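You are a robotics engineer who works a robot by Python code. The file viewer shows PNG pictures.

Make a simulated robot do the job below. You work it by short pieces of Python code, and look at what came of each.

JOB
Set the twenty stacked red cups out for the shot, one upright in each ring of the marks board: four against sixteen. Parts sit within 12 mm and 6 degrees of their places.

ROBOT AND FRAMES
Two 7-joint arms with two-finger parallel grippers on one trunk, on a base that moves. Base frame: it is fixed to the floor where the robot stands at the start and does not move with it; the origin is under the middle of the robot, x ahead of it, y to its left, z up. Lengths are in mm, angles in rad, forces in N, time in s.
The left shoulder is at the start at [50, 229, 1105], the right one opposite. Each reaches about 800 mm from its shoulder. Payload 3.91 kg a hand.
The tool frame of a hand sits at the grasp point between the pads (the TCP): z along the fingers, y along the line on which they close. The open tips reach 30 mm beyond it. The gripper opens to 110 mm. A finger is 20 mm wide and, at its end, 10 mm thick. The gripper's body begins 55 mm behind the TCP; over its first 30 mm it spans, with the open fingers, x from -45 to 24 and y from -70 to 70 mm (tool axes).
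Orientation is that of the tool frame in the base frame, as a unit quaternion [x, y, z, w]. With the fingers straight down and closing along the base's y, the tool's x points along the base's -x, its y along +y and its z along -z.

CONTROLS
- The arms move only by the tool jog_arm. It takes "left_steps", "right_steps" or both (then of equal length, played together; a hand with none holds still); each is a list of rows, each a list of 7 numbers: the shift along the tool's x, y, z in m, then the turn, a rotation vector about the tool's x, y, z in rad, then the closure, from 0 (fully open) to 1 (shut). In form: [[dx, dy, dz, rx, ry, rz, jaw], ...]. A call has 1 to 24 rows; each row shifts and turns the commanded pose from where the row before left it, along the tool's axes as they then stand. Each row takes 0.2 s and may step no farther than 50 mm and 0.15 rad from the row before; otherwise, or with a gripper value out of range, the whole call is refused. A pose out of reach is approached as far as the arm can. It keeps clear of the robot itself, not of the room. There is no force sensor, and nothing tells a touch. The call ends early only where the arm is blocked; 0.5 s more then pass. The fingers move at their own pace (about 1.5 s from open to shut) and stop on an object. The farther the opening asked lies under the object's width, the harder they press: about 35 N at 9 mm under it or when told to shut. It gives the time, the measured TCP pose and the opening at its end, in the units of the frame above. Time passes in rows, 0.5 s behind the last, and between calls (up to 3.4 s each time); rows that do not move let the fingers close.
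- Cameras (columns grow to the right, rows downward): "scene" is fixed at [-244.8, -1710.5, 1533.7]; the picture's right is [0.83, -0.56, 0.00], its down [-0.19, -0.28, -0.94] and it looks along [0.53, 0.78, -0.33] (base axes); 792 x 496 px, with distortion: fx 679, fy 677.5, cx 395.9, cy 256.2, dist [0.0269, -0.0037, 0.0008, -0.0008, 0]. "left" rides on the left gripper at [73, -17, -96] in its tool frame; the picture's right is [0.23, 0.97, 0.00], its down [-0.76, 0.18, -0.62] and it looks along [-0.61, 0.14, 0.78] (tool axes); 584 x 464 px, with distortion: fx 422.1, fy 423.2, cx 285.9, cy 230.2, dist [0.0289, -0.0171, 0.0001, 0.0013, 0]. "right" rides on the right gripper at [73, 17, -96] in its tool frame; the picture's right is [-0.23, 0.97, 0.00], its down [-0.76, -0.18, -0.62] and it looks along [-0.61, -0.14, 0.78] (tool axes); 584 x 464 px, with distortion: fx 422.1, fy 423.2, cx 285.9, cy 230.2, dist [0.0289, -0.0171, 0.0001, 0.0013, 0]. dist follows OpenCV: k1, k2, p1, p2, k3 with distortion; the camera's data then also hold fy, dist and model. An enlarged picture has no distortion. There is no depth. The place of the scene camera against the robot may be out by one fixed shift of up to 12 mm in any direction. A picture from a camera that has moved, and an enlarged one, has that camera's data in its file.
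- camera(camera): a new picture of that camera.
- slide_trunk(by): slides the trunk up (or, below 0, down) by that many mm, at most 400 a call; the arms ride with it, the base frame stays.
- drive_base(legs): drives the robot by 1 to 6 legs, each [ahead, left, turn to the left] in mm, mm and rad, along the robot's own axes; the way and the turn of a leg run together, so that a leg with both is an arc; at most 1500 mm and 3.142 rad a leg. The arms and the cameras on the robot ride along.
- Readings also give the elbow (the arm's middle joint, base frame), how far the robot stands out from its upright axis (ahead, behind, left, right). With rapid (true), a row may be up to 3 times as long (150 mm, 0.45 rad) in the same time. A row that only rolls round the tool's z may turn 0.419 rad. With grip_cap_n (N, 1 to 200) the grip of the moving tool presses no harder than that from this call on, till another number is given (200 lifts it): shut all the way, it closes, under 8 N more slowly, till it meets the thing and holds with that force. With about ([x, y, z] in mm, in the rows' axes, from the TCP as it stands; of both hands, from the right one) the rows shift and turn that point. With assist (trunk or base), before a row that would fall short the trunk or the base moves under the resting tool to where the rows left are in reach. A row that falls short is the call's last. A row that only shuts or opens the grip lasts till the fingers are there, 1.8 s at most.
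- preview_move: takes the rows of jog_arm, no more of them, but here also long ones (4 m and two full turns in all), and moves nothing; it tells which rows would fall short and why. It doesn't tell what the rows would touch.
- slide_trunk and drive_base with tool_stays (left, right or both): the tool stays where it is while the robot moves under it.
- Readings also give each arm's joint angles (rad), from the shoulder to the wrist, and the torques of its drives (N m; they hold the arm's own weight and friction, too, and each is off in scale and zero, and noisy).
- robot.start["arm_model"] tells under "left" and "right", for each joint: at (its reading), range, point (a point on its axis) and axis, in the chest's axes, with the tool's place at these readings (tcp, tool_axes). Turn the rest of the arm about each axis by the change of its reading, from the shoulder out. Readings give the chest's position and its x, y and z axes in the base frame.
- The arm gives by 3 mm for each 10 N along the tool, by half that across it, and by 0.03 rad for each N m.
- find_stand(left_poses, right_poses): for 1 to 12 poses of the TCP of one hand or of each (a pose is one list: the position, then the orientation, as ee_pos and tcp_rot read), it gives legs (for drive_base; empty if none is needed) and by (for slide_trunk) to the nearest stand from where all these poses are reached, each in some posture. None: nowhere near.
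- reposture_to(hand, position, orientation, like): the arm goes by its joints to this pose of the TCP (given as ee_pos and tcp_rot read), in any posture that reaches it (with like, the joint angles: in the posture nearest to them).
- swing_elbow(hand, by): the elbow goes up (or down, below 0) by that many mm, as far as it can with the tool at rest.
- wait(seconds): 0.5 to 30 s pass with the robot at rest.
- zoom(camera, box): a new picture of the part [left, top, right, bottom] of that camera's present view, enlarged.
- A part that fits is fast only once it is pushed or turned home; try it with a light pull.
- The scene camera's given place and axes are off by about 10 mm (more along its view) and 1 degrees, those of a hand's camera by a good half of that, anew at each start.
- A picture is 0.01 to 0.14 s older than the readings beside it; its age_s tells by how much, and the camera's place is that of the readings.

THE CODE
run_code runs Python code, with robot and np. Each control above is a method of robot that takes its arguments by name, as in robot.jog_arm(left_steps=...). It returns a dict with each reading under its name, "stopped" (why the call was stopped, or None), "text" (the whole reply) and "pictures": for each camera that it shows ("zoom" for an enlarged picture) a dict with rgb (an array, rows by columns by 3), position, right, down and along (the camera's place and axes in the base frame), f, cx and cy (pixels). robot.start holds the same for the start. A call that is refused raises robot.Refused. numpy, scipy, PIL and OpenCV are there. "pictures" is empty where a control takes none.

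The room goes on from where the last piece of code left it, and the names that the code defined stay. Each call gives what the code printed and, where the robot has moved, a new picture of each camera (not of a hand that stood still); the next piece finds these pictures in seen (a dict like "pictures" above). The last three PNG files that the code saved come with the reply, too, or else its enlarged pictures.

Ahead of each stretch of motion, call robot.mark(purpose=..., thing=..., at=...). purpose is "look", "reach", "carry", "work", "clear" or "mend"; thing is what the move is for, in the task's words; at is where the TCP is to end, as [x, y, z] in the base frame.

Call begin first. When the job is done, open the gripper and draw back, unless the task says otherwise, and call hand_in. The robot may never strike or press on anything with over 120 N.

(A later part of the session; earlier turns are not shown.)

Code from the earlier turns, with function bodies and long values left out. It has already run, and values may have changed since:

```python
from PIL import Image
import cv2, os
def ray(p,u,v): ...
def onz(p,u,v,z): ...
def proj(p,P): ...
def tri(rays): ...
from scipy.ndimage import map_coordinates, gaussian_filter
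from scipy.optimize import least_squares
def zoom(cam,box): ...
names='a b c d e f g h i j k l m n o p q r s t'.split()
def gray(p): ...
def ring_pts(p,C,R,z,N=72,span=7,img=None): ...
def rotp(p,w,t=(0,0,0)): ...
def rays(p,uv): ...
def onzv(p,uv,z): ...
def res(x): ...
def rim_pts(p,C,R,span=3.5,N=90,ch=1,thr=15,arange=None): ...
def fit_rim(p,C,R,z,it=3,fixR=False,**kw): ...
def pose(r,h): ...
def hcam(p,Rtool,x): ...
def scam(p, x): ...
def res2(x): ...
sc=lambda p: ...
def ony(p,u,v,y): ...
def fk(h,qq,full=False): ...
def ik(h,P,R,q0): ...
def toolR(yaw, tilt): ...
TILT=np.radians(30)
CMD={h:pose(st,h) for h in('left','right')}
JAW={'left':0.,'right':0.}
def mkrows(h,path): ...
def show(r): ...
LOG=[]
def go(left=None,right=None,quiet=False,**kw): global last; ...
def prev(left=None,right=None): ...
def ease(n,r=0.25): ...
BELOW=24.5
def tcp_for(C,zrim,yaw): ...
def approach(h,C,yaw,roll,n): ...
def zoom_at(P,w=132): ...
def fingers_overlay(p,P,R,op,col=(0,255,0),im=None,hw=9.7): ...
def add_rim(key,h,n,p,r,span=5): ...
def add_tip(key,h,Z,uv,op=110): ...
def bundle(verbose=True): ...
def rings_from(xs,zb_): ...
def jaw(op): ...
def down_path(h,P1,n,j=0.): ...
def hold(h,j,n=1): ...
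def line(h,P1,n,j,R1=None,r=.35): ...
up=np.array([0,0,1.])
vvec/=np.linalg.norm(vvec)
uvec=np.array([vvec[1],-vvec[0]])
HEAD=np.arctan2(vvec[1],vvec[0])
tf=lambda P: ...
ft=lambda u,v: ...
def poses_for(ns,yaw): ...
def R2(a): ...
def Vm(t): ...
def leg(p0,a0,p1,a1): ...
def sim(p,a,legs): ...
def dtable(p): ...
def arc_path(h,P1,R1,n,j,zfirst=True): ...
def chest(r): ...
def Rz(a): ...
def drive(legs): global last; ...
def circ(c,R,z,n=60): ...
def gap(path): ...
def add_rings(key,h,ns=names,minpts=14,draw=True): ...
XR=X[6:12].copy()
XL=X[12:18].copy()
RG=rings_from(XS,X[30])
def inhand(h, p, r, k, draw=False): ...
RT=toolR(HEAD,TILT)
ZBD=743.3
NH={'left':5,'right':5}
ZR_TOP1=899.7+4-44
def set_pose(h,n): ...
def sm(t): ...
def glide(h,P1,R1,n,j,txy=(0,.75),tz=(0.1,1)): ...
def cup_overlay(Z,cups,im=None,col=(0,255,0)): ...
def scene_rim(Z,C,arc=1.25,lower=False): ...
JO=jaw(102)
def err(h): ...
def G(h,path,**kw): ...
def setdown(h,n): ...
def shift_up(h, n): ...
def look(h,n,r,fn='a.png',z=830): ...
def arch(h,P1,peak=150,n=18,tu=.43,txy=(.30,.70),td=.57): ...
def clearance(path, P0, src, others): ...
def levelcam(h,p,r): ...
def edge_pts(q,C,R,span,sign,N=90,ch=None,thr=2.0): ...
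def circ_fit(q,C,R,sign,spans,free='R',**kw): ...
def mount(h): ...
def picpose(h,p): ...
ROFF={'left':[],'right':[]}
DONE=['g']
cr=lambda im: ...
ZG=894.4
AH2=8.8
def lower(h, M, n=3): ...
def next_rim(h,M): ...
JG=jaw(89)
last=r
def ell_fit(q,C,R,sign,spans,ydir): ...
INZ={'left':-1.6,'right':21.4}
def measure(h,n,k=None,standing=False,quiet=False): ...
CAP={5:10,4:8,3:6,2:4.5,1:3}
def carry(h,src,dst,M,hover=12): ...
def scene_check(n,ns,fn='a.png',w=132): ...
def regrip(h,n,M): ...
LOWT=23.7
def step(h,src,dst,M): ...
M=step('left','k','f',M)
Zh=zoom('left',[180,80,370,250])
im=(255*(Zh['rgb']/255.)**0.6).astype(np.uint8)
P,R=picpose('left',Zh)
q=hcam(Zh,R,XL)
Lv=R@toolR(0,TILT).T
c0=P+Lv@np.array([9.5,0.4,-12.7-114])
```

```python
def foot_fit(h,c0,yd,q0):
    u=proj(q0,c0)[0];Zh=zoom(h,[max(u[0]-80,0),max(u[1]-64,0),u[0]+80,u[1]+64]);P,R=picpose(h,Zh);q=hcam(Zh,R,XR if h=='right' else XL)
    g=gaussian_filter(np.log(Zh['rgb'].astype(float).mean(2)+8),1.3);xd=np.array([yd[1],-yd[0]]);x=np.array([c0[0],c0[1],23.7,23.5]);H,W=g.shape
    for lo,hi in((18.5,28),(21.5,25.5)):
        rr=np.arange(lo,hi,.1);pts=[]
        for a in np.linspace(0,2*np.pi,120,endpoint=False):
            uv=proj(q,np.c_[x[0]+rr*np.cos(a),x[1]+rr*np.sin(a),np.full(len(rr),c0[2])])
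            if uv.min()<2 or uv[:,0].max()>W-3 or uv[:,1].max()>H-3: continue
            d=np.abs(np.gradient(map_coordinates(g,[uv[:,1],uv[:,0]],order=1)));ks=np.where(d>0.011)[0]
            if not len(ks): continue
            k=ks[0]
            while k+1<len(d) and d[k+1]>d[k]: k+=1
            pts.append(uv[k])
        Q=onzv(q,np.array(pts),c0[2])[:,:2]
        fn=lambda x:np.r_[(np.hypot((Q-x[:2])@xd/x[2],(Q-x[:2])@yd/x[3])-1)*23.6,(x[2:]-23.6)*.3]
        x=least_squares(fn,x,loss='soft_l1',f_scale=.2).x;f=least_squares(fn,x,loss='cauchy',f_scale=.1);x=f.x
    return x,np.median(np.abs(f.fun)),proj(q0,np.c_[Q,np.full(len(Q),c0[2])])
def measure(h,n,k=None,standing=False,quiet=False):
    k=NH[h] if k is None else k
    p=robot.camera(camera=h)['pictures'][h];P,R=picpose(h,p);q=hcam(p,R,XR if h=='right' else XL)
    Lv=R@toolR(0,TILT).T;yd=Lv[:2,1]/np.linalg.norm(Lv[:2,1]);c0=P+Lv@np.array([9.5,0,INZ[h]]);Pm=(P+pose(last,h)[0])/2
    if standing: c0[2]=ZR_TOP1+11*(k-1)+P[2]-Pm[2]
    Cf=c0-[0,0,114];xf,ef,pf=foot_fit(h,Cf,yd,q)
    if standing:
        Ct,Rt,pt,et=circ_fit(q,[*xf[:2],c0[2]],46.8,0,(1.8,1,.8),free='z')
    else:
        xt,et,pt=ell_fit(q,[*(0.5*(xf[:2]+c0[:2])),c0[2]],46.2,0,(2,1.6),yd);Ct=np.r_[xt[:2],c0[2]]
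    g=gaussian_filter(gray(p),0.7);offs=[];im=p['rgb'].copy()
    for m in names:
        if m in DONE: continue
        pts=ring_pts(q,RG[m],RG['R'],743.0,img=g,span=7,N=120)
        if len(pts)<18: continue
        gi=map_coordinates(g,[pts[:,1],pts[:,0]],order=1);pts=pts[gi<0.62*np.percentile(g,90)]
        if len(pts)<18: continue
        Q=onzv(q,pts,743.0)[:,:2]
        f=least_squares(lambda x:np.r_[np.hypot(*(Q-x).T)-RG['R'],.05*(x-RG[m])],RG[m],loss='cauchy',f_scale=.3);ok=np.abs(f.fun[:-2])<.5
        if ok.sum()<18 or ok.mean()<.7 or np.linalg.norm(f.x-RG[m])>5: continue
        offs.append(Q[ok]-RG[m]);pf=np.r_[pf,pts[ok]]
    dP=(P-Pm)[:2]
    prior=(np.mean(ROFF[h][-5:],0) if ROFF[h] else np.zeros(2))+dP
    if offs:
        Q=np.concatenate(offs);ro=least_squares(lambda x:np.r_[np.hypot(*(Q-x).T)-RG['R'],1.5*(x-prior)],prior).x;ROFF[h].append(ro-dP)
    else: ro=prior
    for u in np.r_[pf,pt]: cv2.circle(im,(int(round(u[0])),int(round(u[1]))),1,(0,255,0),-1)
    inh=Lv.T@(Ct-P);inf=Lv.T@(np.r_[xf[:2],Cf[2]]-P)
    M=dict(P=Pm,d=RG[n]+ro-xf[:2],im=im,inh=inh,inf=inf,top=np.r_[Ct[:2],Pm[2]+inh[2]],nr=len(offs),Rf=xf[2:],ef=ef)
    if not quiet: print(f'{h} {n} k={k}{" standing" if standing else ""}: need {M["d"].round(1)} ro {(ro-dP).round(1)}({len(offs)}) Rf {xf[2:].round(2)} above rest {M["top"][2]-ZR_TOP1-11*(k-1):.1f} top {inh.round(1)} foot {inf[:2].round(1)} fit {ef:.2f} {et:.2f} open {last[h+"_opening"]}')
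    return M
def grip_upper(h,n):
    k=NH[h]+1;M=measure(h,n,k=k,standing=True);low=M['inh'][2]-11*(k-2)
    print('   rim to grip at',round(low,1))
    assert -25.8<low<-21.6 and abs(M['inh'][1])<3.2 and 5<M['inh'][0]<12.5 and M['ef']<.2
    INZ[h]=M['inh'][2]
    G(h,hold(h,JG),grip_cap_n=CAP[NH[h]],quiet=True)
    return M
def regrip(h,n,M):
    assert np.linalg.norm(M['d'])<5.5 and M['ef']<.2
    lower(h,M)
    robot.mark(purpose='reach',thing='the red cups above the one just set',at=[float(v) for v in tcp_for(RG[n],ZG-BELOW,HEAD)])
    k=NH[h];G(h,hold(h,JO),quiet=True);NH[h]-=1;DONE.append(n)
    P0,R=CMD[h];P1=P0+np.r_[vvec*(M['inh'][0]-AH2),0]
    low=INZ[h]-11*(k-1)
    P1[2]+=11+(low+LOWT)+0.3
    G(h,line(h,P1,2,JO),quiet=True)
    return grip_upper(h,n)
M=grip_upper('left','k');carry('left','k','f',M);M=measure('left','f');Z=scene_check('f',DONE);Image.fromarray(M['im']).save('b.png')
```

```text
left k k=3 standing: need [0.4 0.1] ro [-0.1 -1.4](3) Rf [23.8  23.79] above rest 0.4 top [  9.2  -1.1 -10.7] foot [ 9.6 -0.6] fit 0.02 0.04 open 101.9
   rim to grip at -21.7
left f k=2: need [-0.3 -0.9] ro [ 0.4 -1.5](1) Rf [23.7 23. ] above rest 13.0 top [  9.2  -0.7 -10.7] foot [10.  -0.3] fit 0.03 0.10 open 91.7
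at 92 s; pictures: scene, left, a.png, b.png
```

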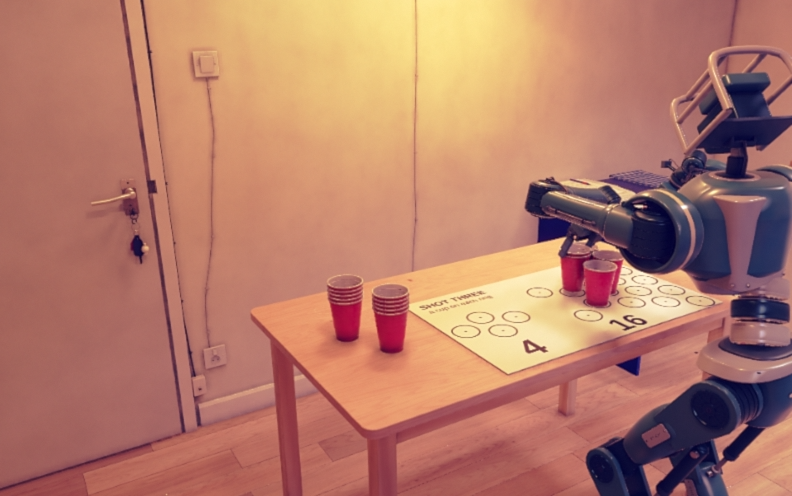

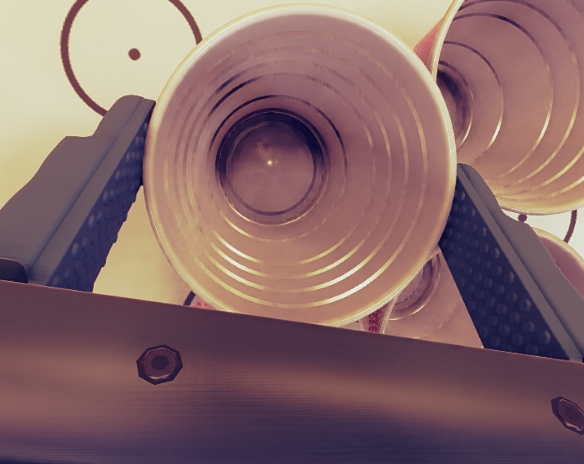

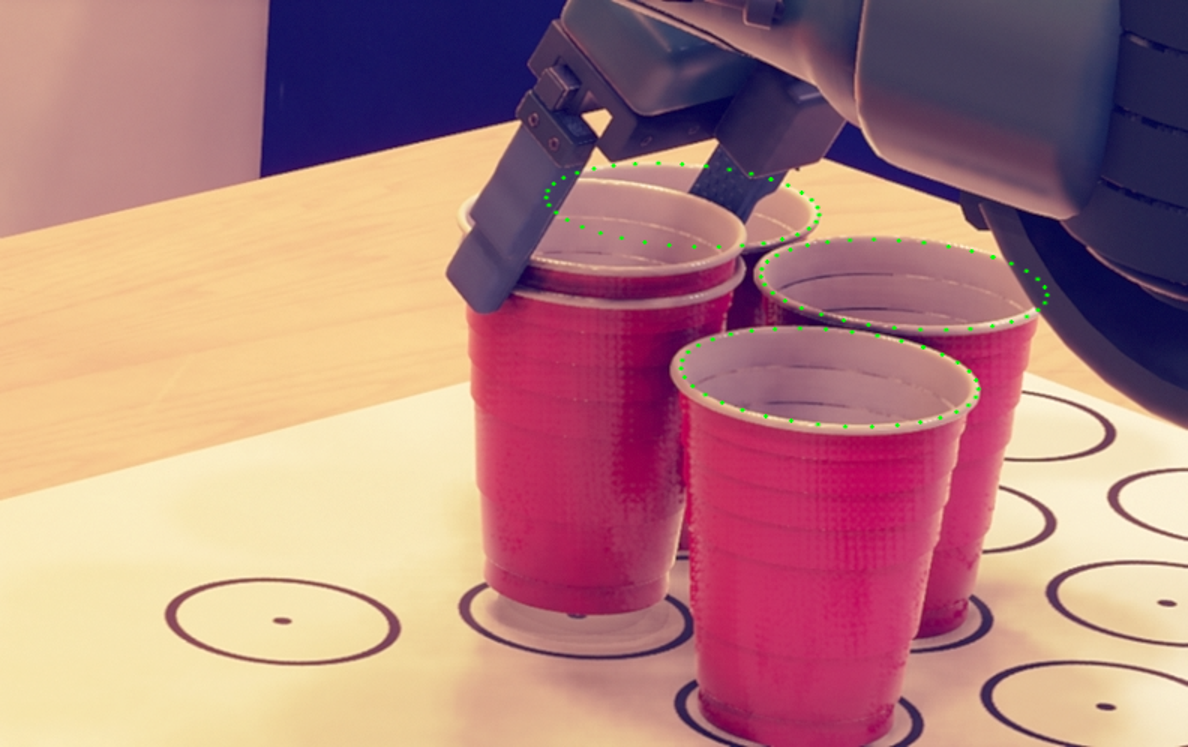

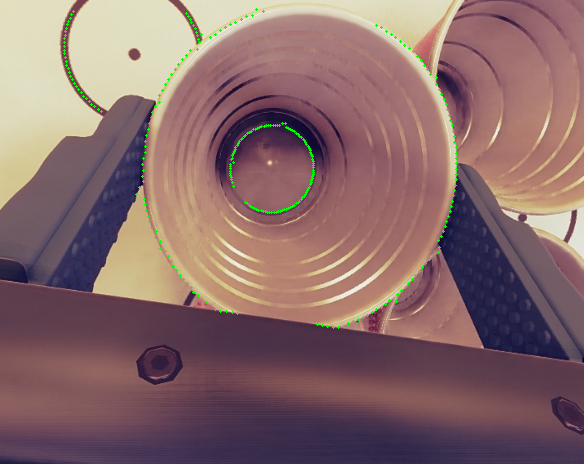

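```python
LOWT=24.6
M=regrip('left','f',M)
P0=CMD['left'][0];P1=P0+np.r_[RG['e']-RG['f']+M['d'],1];pa=arch('left',P1)
robot.mark(purpose='carry',thing='red cup to a ring of the sixteen',at=[float(v) for v in tcp_for(RG['e'],ZG-11-BELOW,HEAD)])
r=G('left',pa[:4],quiet=True);M2=measure('left','f');Z=scene_check('f',DONE)
```

```text
left f k=2 standing: need [-0.6 -0.6] ro [ 0.3 -0.8](1) Rf [23.83 23.82] above rest 1.0 top [ 10.   -2.3 -24. ] foot [10.8 -1.7] fit 0.04 0.06 open 101.6
   rim to grip at -24.0
left f k=1: need [1.4 0.6] ro [-1.5 -0.4](4) Rf [21.61 21.75] above rest 86.3 top [  9.8   2.9 -24. ] foot [9.9 2.7] fit 0.33 0.70 open 88.8
at 97 s; pictures: scene, left, a.png
```

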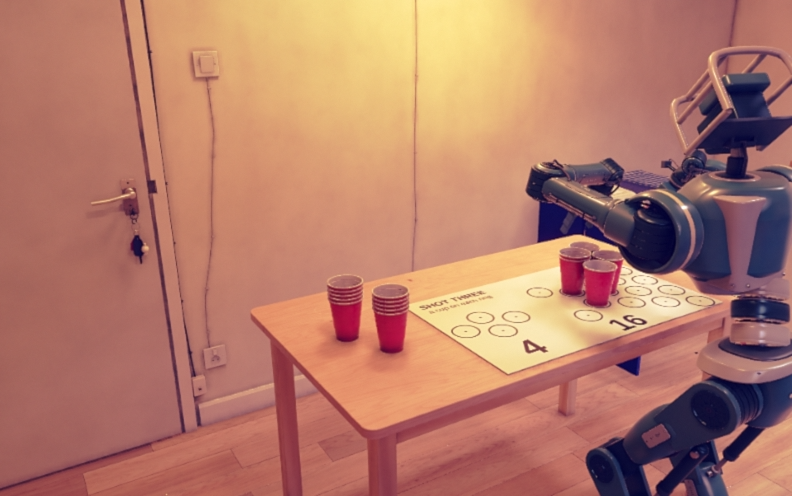

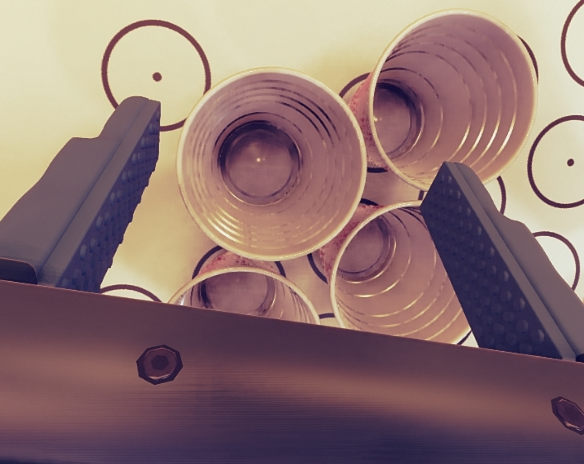

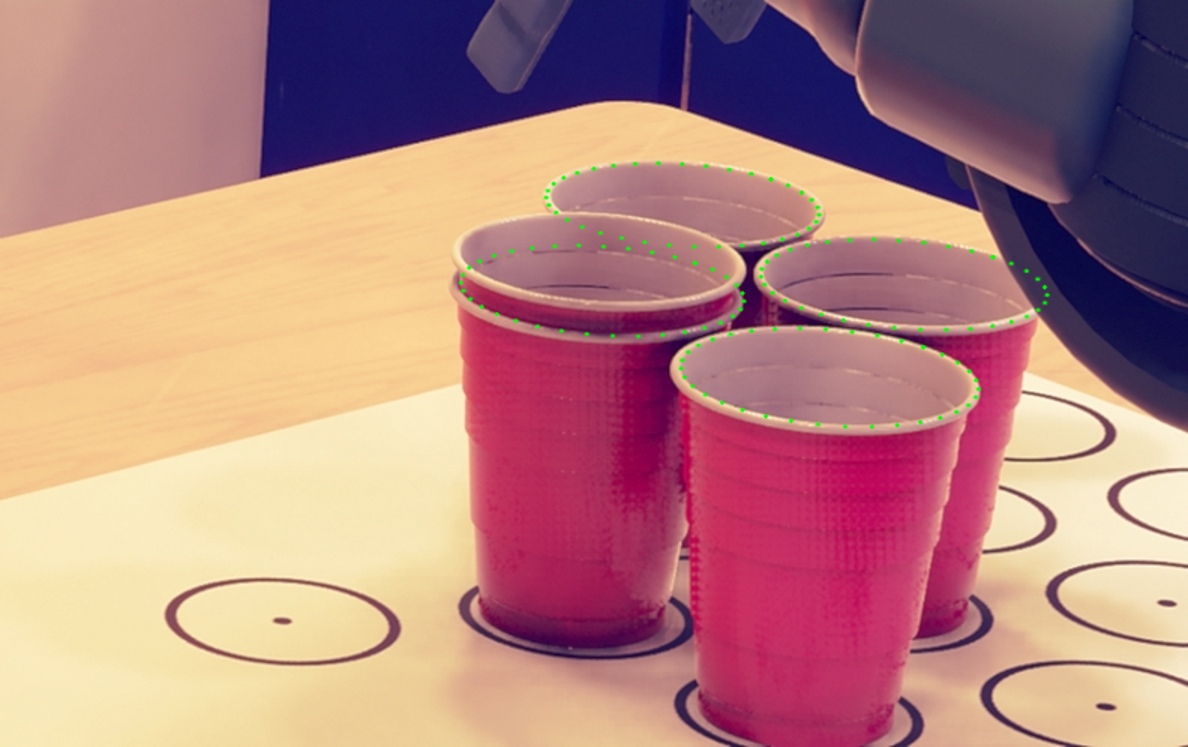

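```python
print([(r_['clock'],r_['left_opening'],r_['left_ee_pos'][2]) for r_ in LOG[-16:]])
```

```text
[(76.0, 90.5, 887.0), (76.4, 90.6, 886.7), (77.1, 101.7, 884.0), (77.9, 101.7, 895.2), (78.9, 93.8, 895.5), (83.9, 92.5, 896.7), (84.8, 92.7, 883.5), (85.4, 101.9, 882.8), (86.2, 101.9, 892.5), (87.4, 93.1, 892.8), (91.6, 91.7, 893.8), (92.5, 91.6, 882.6), (93.1, 101.5, 881.6), (94.0, 101.6, 895.3), (94.9, 92.5, 895.5), (96.6, 88.8, 970.3)]
at 97 s; pictures: none, as the robot has not moved
```

```python
M=measure('left','f',k=2,standing=True)
P0=CMD['left'][0];P1=P0+np.r_[Rz(HEAD)[:2,:2]@(M['inf'][:2]-[AH2+.5,0.2]),0];P1[2]=P0[2]+(ZR_TOP1+11+23.2)-M['P'][2]
print(P1-P0)
robot.mark(purpose='mend',thing='the last red cup of the stack',at=[float(v) for v in P1+err('left')])
n=7;path=[]
for t in (np.arange(n)+1)/n:
    path.append((np.r_[P0[:2]+(P1-P0)[:2]*sm(t/.5),P0[2]+(P1-P0)[2]*sm(t)],RT,JO))
G('left',path,quiet=True)
M=measure('left','f',k=2,standing=True);INZ['left']=M['inh'][2]
assert -25.2<M['inh'][2]<-21.6 and abs(M['inh'][1])<3
JG=jaw(84)
r=G('left',hold('left',JG),grip_cap_n=4,quiet=True);print(r['clock'],r['left_opening'])
for i in range(2):
    last=robot.wait(seconds=.6);print(last['clock'],last['left_opening'])
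M2=measure('left','f',k=2);Z=look('left','f',last)
```

```text
left f k=2 standing: need [ 0.4 -1. ] ro [-1.6 -0.3](4) Rf [23.75 23.76] above rest -0.7 top [  10.7    0.9 -100. ] foot [11.7  2. ] fit 0.02 0.10 open 88.8
[ -1.613   2.554 -76.157]
left f k=2 standing: need [ 0.5 -0.7] ro [ 0.3 -1.5](1) Rf [23.85 23.84] above rest 1.1 top [  7.6  -1.4 -21. ] foot [ 8.5 -1. ] fit 0.02 0.06 open 102.0
Traceback (most recent call last):
  File "code41", line 10, in <module>
    assert -25.2<M['inh'][2]<-21.6 and abs(M['inh'][1])<3
           ^^^^^^^^^^^^^^^^^^^^^^^^^^^^^^^^^^^^^^^^^^^^^^
AssertionError
at 98 s; pictures: scene, left, 113_zoom.png, 116_zoom.png
```

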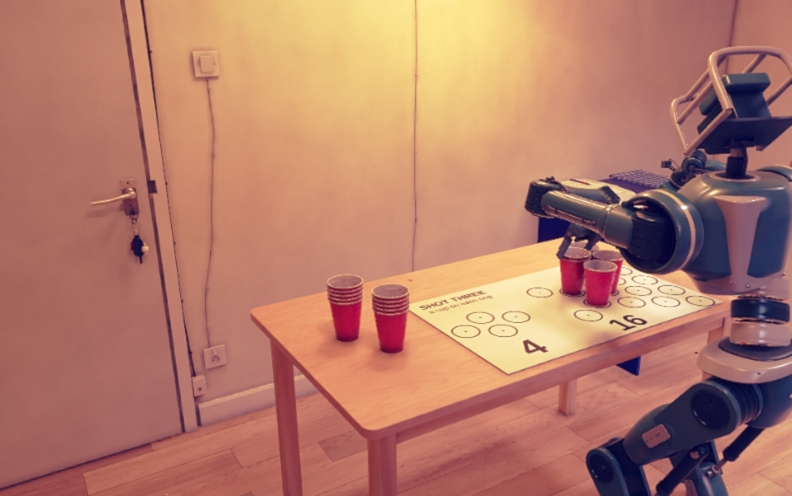

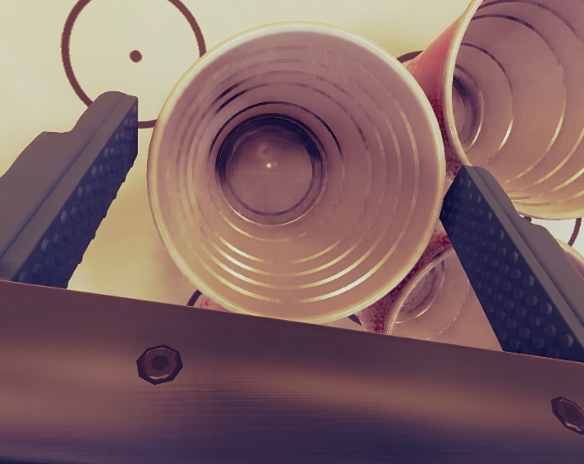

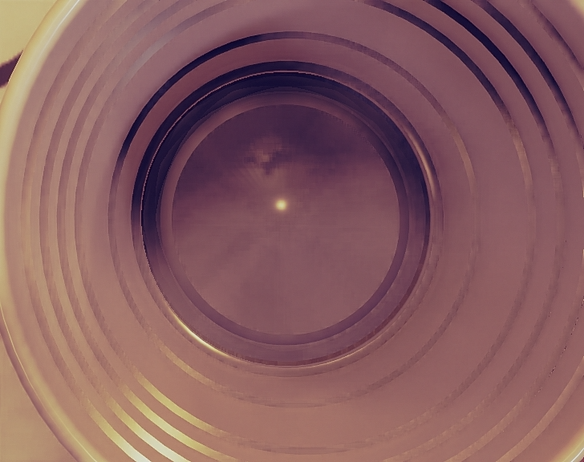

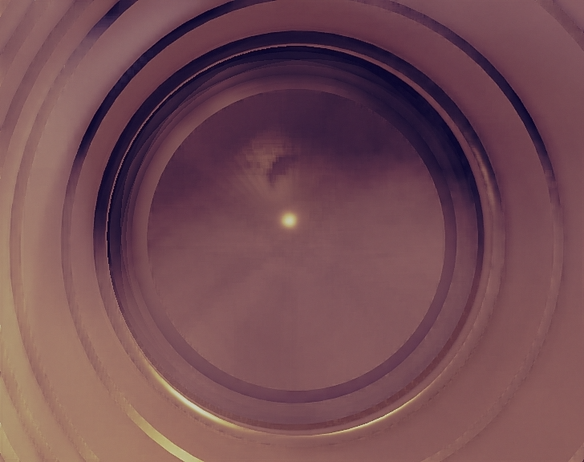

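```python
JG=jaw(84);P0=CMD['left'][0];Pn=P0+np.r_[1.0*uvec,1.4]
r=G('left',[(Pn,RT,JG),(Pn,RT,JG)],grip_cap_n=4,quiet=True);print(r['clock'],r['left_opening'],r['left_ee_pos'])
for i in range(2):
    last=robot.wait(seconds=.6);print(last['clock'],last['left_opening'],last['left_ee_pos'])
INZ['left']=-22.8
M2=measure('left','f',k=2);Z=look('left','f',last)
```

```text
99.2 93.0 [1282.4, -406.0, 895.2]
99.8 89.7 [1282.4, -405.9, 895.2]
100.4 89.1 [1282.4, -405.9, 895.2]
left f k=2: need [ 0.2 -0.7] ro [-0.3 -0.7](1) Rf [23.74 22.55] above rest 1.5 top [  7.5  -0.7 -22.8] foot [ 8.3 -0.2] fit 0.03 0.11 open 89.1
at 100 s; pictures: scene, left, a.png
```

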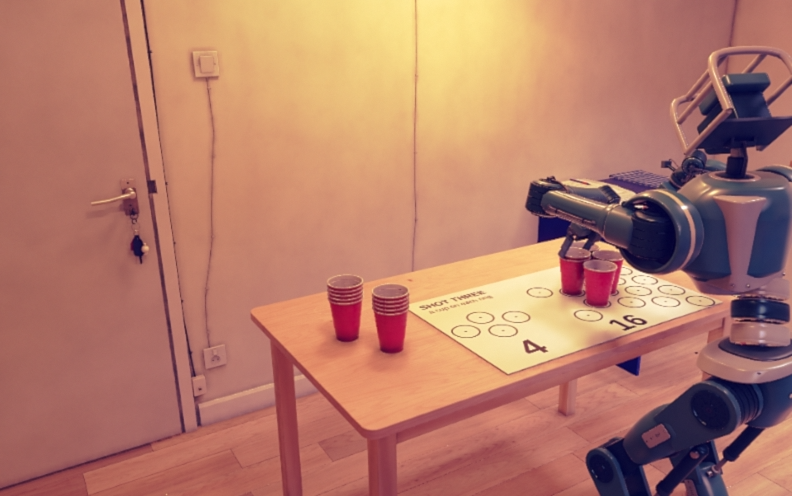

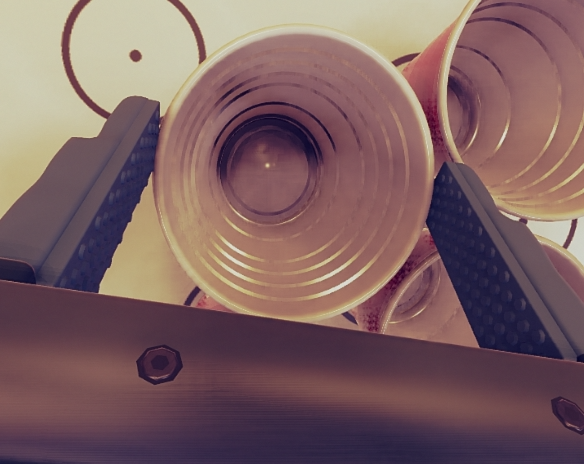

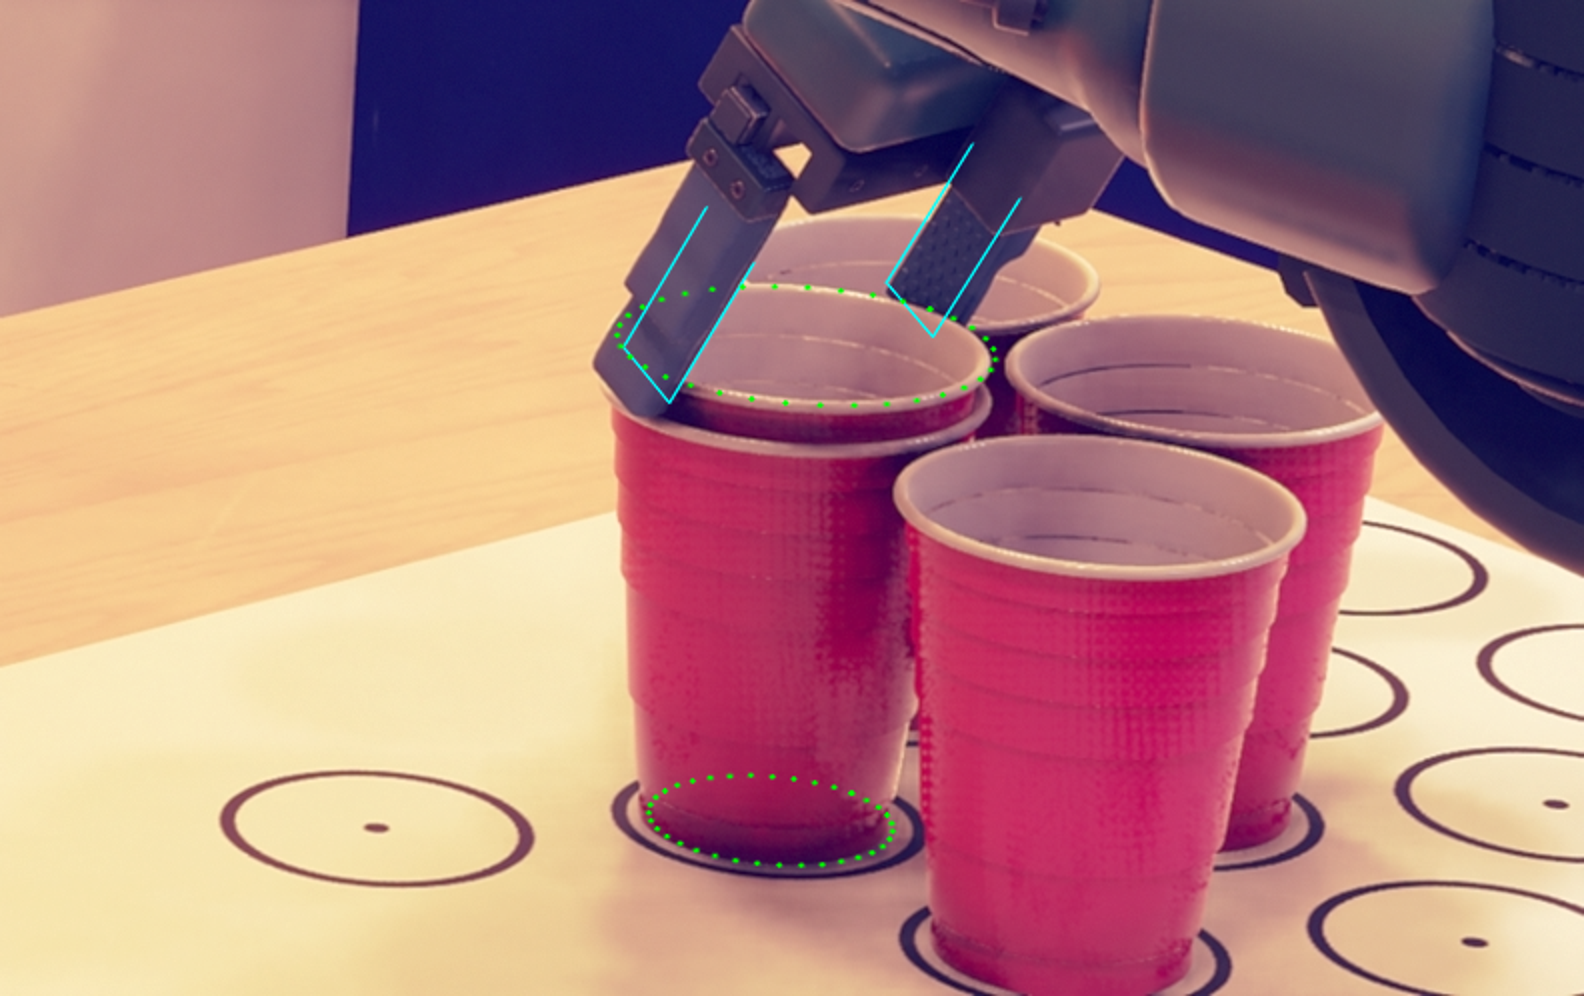

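```python
M=M2;P0=CMD['left'][0];P1=P0+np.r_[RG['e']-RG['f']+M['d'],1];pa=arch('left',P1)
robot.mark(purpose='carry',thing='red cup to a ring of the sixteen',at=[float(v) for v in tcp_for(RG['e'],ZG-11-BELOW,HEAD)])
r=G('left',[(P0+2*up,RT,JG)]+pa[:4],quiet=True);M2=measure('left','f');Z=scene_check('f',DONE)
```

```text
left f k=1: need [0.5 0.8] ro [ 0.9 -1. ](4) Rf [23.75 22.57] above rest 86.6 top [  7.6  -0.7 -22.8] foot [ 8.3 -0.2] fit 0.03 0.17 open 89.2
at 102 s; pictures: scene, left, a.png
```

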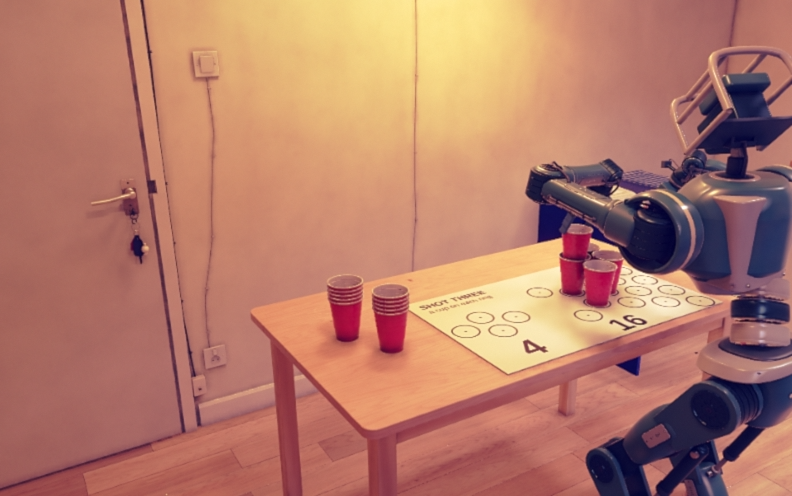

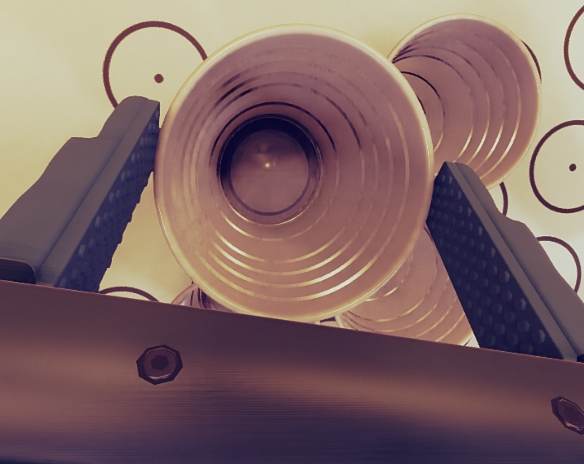

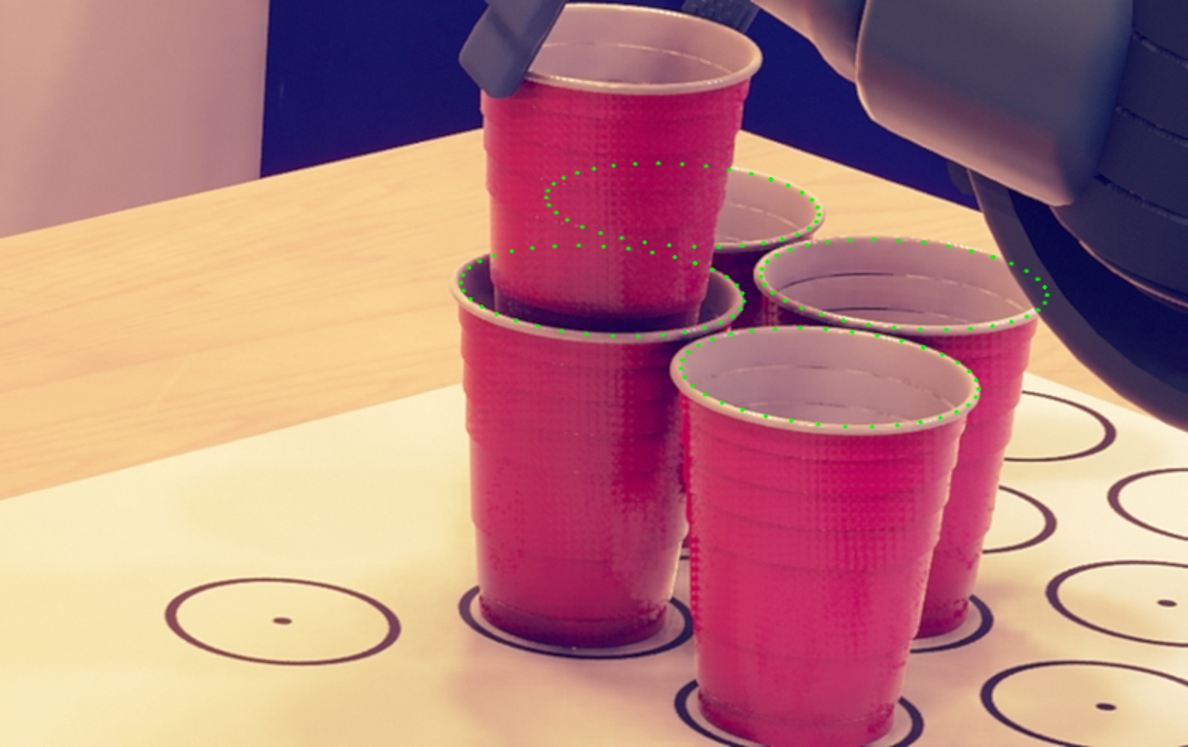

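```python
G('left',pa[4:],quiet=True);M=measure('left','e')
assert np.linalg.norm(M['d'])<5 and M['ef']<.2
lower('left',M)
def to_robot(ahead,left,z):
    c,a=chest(last);return np.r_[c[:2]+R2(a)@np.array([ahead,left]),z]
PL_=to_robot(610,235,975)
robot.mark(purpose='clear',thing='red cup in its ring',at=[float(v) for v in PL_])
G('left',hold('left',JO),quiet=True);NH['left']=0;DONE.append('e')
M=measure('left','e',k=1,standing=True)
n=10;P0=CMD['left'][0];pl=[]
for t in (np.arange(n)+1)/n:
    pl.append((np.r_[P0[:2]+(PL_-P0)[:2]*sm((t-.2)/.8),P0[2]+(PL_-P0)[2]*sm(t/.6)],RT,JO if t<.25 else 0.))
Tq=np.r_[RG['q']-10.5*vvec,ZR_TOP1+44-21.4+12]-err('right')
pr=glide('right',Tq,RT,n,JAW['right'])
robot.mark(purpose='carry',thing='red cups to a ring of the sixteen',at=[float(v) for v in Tq-12*up])
r=go(left=pl,right=pr)
M=measure('right','q');Image.fromarray(M['im']).save('b.png');Z=scene_check('l',DONE,w=190)
```

```text
left e k=1: need [1.4 2.1] ro [-0.4 -0.8](0) Rf [23.72 22.56] above rest 12.0 top [  7.6  -0.7 -22.8] foot [ 8.3 -0.2] fit 0.03 0.12 open 89.2
left e k=1 standing: need [0.4 0.4] ro [-0.4 -0.8](0) Rf [21.78 24.24] above rest -2.2 top [  5.7  -0.7 -25.8] foot [5.9 0.9] fit 0.39 0.21 open 102.3
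left [ 999.6 -300.5  975.9] err [-2.  -1.   0.9] [-0.002 -0.002 -0.001] open 109.9 q [1.714, 0.773, -1.669, 1.539, -1.84, 1.199, 0.819] elb [789.0, -611.0, 1138.2]
right [1539.9 -477.5  895. ] err [-1.1 -1.8 -1. ] [-0.001 -0.005  0.   ] open 92.4 q [0.637, 1.155, -0.654, 2.14, -2.217, 1.403, 0.799] elb [1720.9, -803.7, 1002.0]
t 109.0 stopped None base [1208.5, -922.0, 1.52] chest [1207.3, -919.4, 1105.0] [0.049, 0.9988, -0.0001]
right q k=5: need [-0.8  0.6] ro [ 0.8 -1.1](1) Rf [23.77 23.77] above rest 12.0 top [ 9.5 -0.6 21.4] foot [10.1  0.2] fit 0.03 0.28 open 92.4
at 109 s; pictures: scene, right, left, b.png, a.png
```

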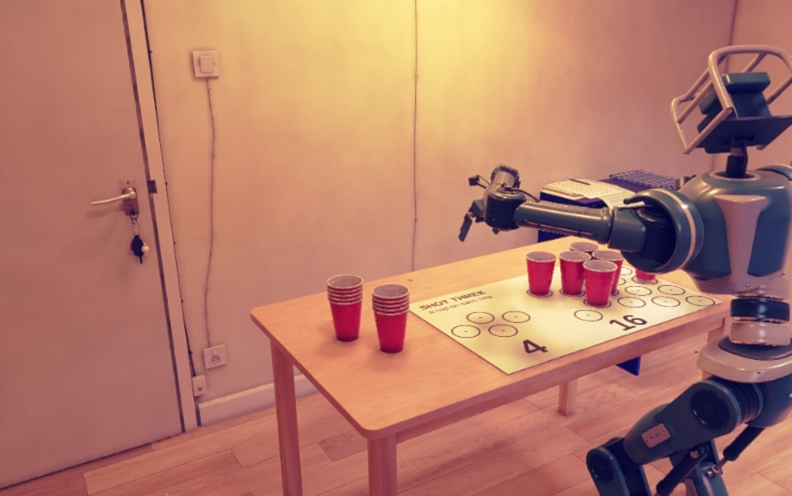

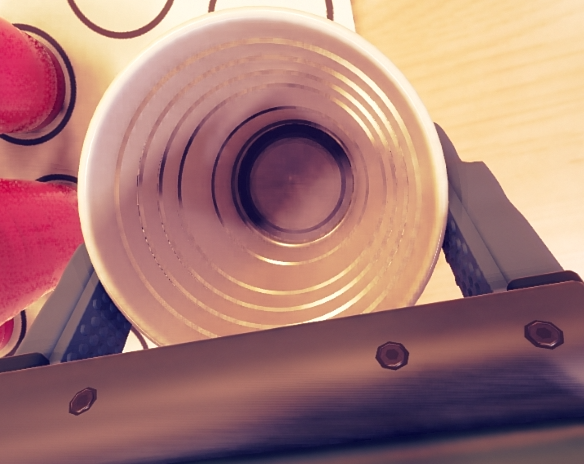

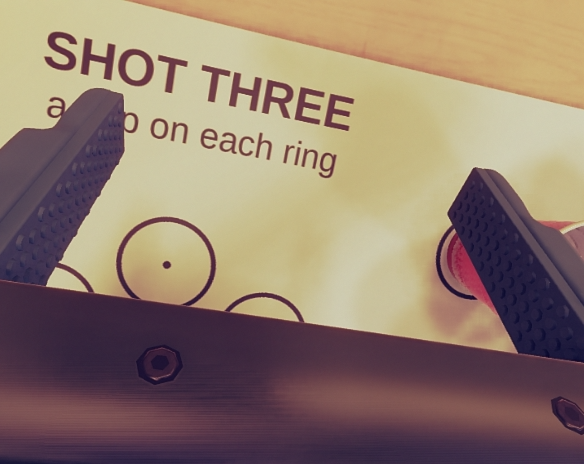

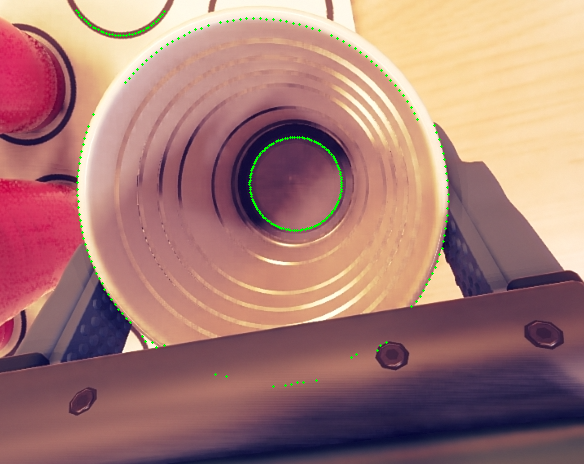

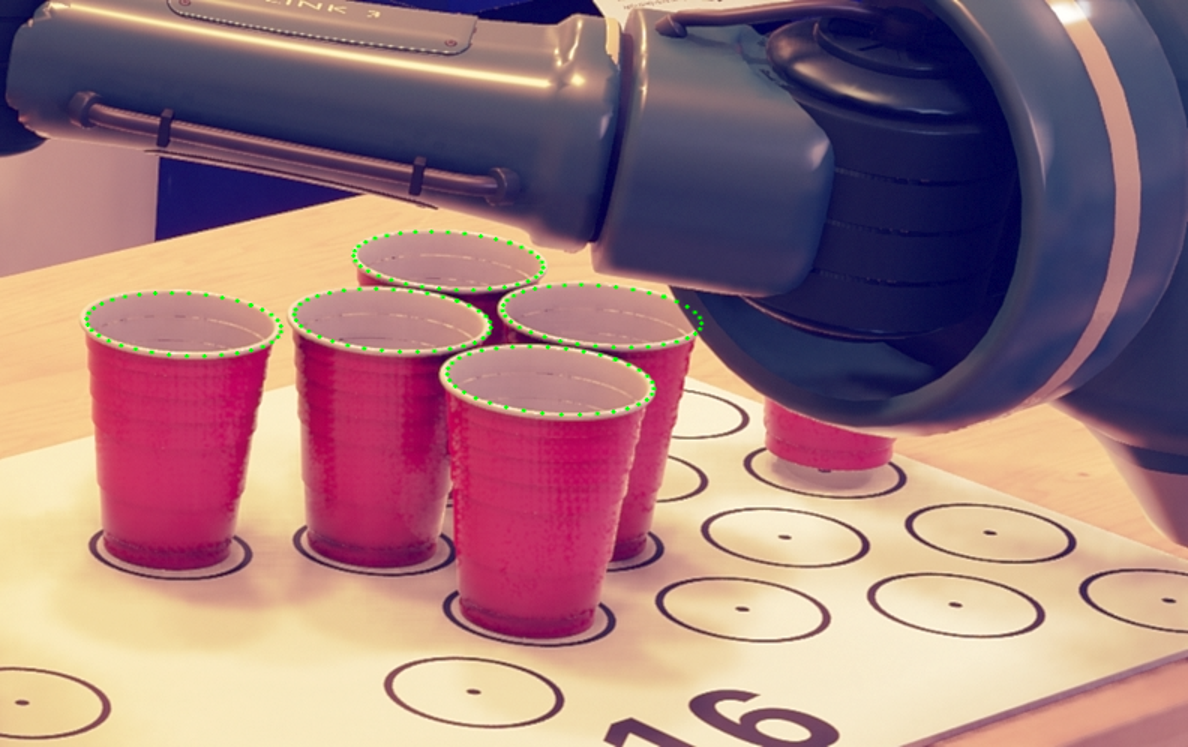

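```python
CAP={5:10,4:8.5,3:6.5,2:5,1:4};LOWT=24.2
def grip_upper(h,n):
    k=NH[h]+1;M=measure(h,n,k=k,standing=True)
    z_read=ZR_TOP1+11*(k-1)-M['P'][2];z_rim=M['inh'][2];z_foot=z_read+(M['Rf'][0]/23.79-1)*(232-z_read)
    z=np.median([z_read,z_rim,z_foot]);low=z-11*(k-2)
    print('   rim to grip at',round(low,1),np.round(np.array([z_read,z_rim,z_foot])-11*(k-2),1))
    assert -27<low<-20 and abs(M['inf'][1])<3.2 and 5<M['inf'][0]<13 and M['ef']<.2
    dz=low+23.2 if abs(low+23.2)>1.2 else 0.
    dy=M['inf'][1] if abs(M['inf'][1])>1.2 else 0.
    INZ[h]=z-dz;Pn=CMD[h][0]+np.r_[-dy*uvec,dz];M['d']=M['d']+dy*uvec
    first=[(Pn,RT,JG)] if (dz or dy) else []
    r=G(h,first+[(Pn,RT,JG)]*(5 if NH[h]<3 else 4),grip_cap_n=CAP[NH[h]],quiet=True);print('   grip',r[h+'_opening'],r['clock'])
    M2=measure(h,n,k=k,quiet=True)
    if M2['ef']<.15: M['d']=M2['d']
    print('   flexed',M2['Rf'].round(2),'need',M2['d'].round(1))
    return M
def regrip(h,n,M):
    assert np.linalg.norm(M['d'])<5.5 and M['ef']<.2
    lower(h,M)
    robot.mark(purpose='reach',thing='the red cups above the one just set',at=[float(v) for v in tcp_for(RG[n],ZG-BELOW,HEAD)])
    k=NH[h];G(h,hold(h,JO),quiet=True);NH[h]-=1;DONE.append(n)
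    P0,R=CMD[h];P1=P0+np.r_[vvec*(M['inf'][0]-9.2),0]
    low=INZ[h]-11*(k-1)
    P1[2]+=11+(low+LOWT)
    G(h,line(h,P1,2,JO),quiet=True)
    return grip_upper(h,n)
M=step('right','q','n',M);Image.fromarray(M['im']).save('b.png');Z=scene_check('n',DONE)
```

```text
right q k=5 standing: need [2.2 0.1] ro [ 0.6 -0. ](3) Rf [23.9  23.92] above rest 1.7 top [9.1 0.4 9.2] foot [9.  1.2] fit 0.01 0.06 open 101.7
   rim to grip at -24.5 [-25.5 -23.8 -24.5]
   grip 93.4 112.5
   flexed [23.79 23.61] need [ 1.2 -0.3]
right n k=4: need [-0.4 -0.5] ro [ 0.8 -0.8](2) Rf [23.52 22.87] above rest 10.6 top [ 9.  -1.   9.8] foot [ 8.9 -0.4] fit 0.02 0.14 open 91.2
at 116 s; pictures: scene, right, b.png, a.png
```

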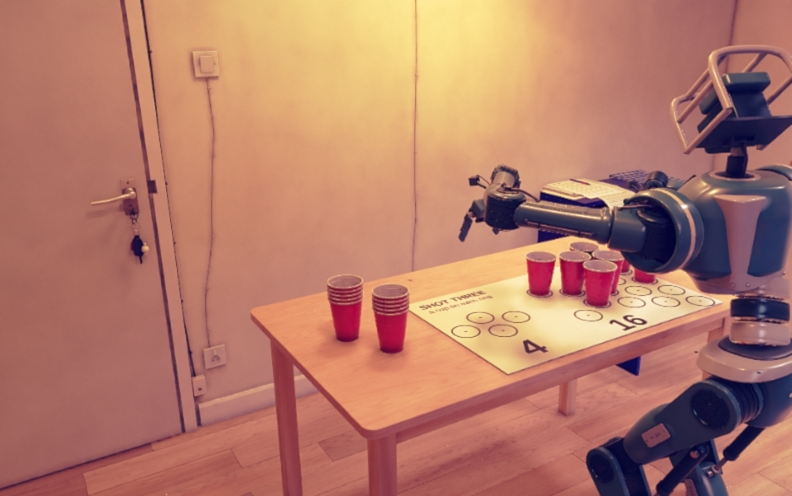

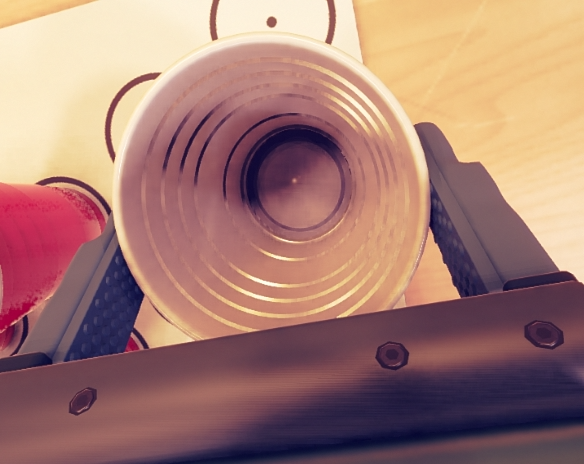

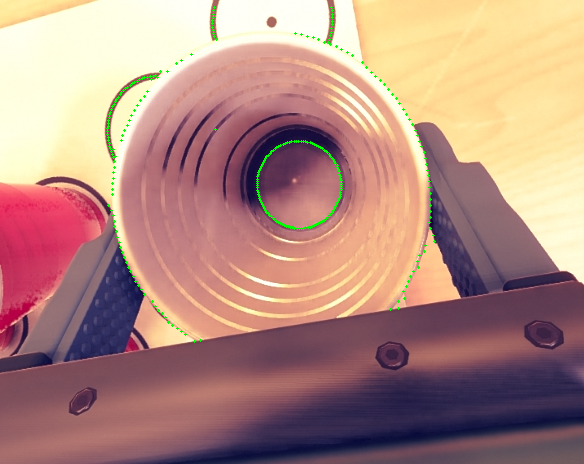

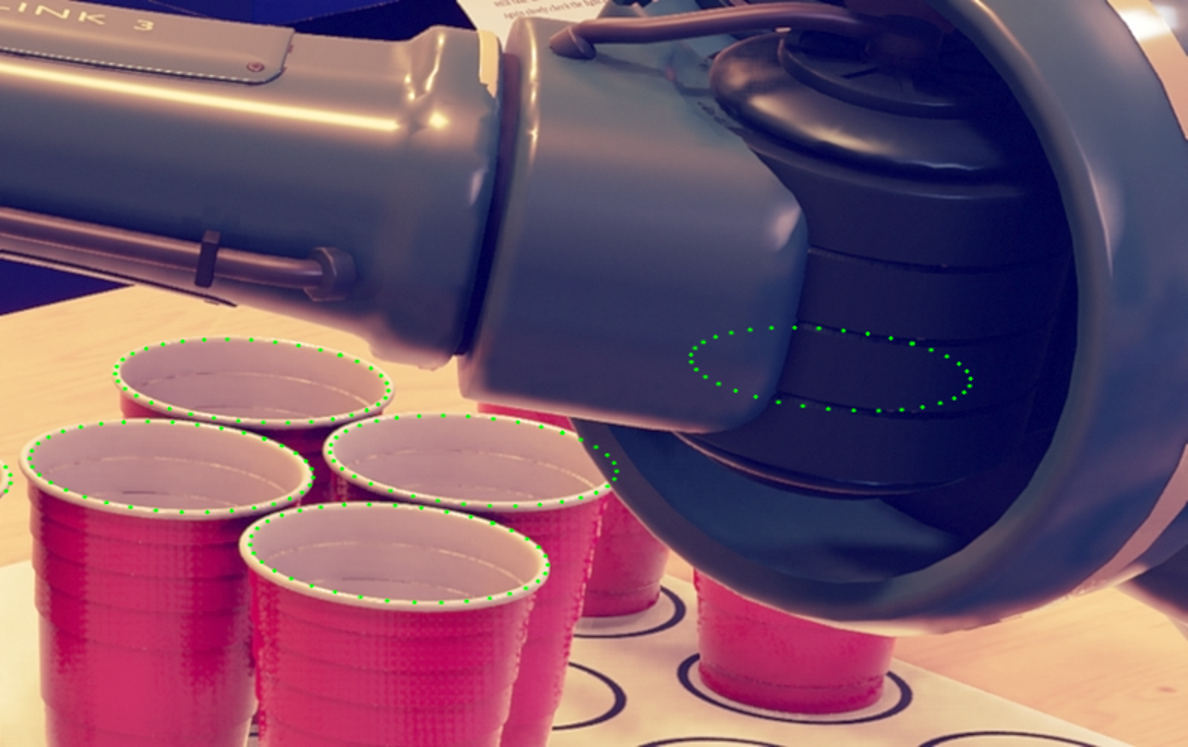

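```python
Z=zoom_at([*RG['n'],760]);u=proj(sc(Z),[*RG['n'],750])[0].astype(int)
im=cv2.resize((255*(Z['rgb']/255.)**0.8).astype(np.uint8)[u[1]-60:u[1]+90,u[0]-70:u[0]+230],None,fx=5,fy=5,interpolation=cv2.INTER_CUBIC)
for C,col in[(np.r_[RG['n'],ZBD],(0,255,0)),(np.r_[RG['n'],ZBD+5],(0,255,255)),(np.r_[RG['n'],ZBD+10],(0,0,255)),(np.r_[RG['q']-[1.2,0],ZBD],(0,255,0))]:
    for v in (proj(sc(Z),circ(C,30,C[2],48))-[u[0]-70,u[1]-60])*5+2: cv2.circle(im,(int(v[0]),int(v[1])),2,col,-1)
Image.fromarray(im).save('a.png')
print([(r_['clock'],r_['right_opening'],r_['right_ee_pos'][2]) for r_ in LOG[-6:]])
```

```text
[(109.0, 92.4, 895.0), (110.0, 92.4, 881.7), (110.6, 101.7, 881.7), (111.4, 101.7, 896.3), (112.5, 93.4, 894.2), (116.4, 91.2, 893.5)]
at 116 s; pictures: a.png
```

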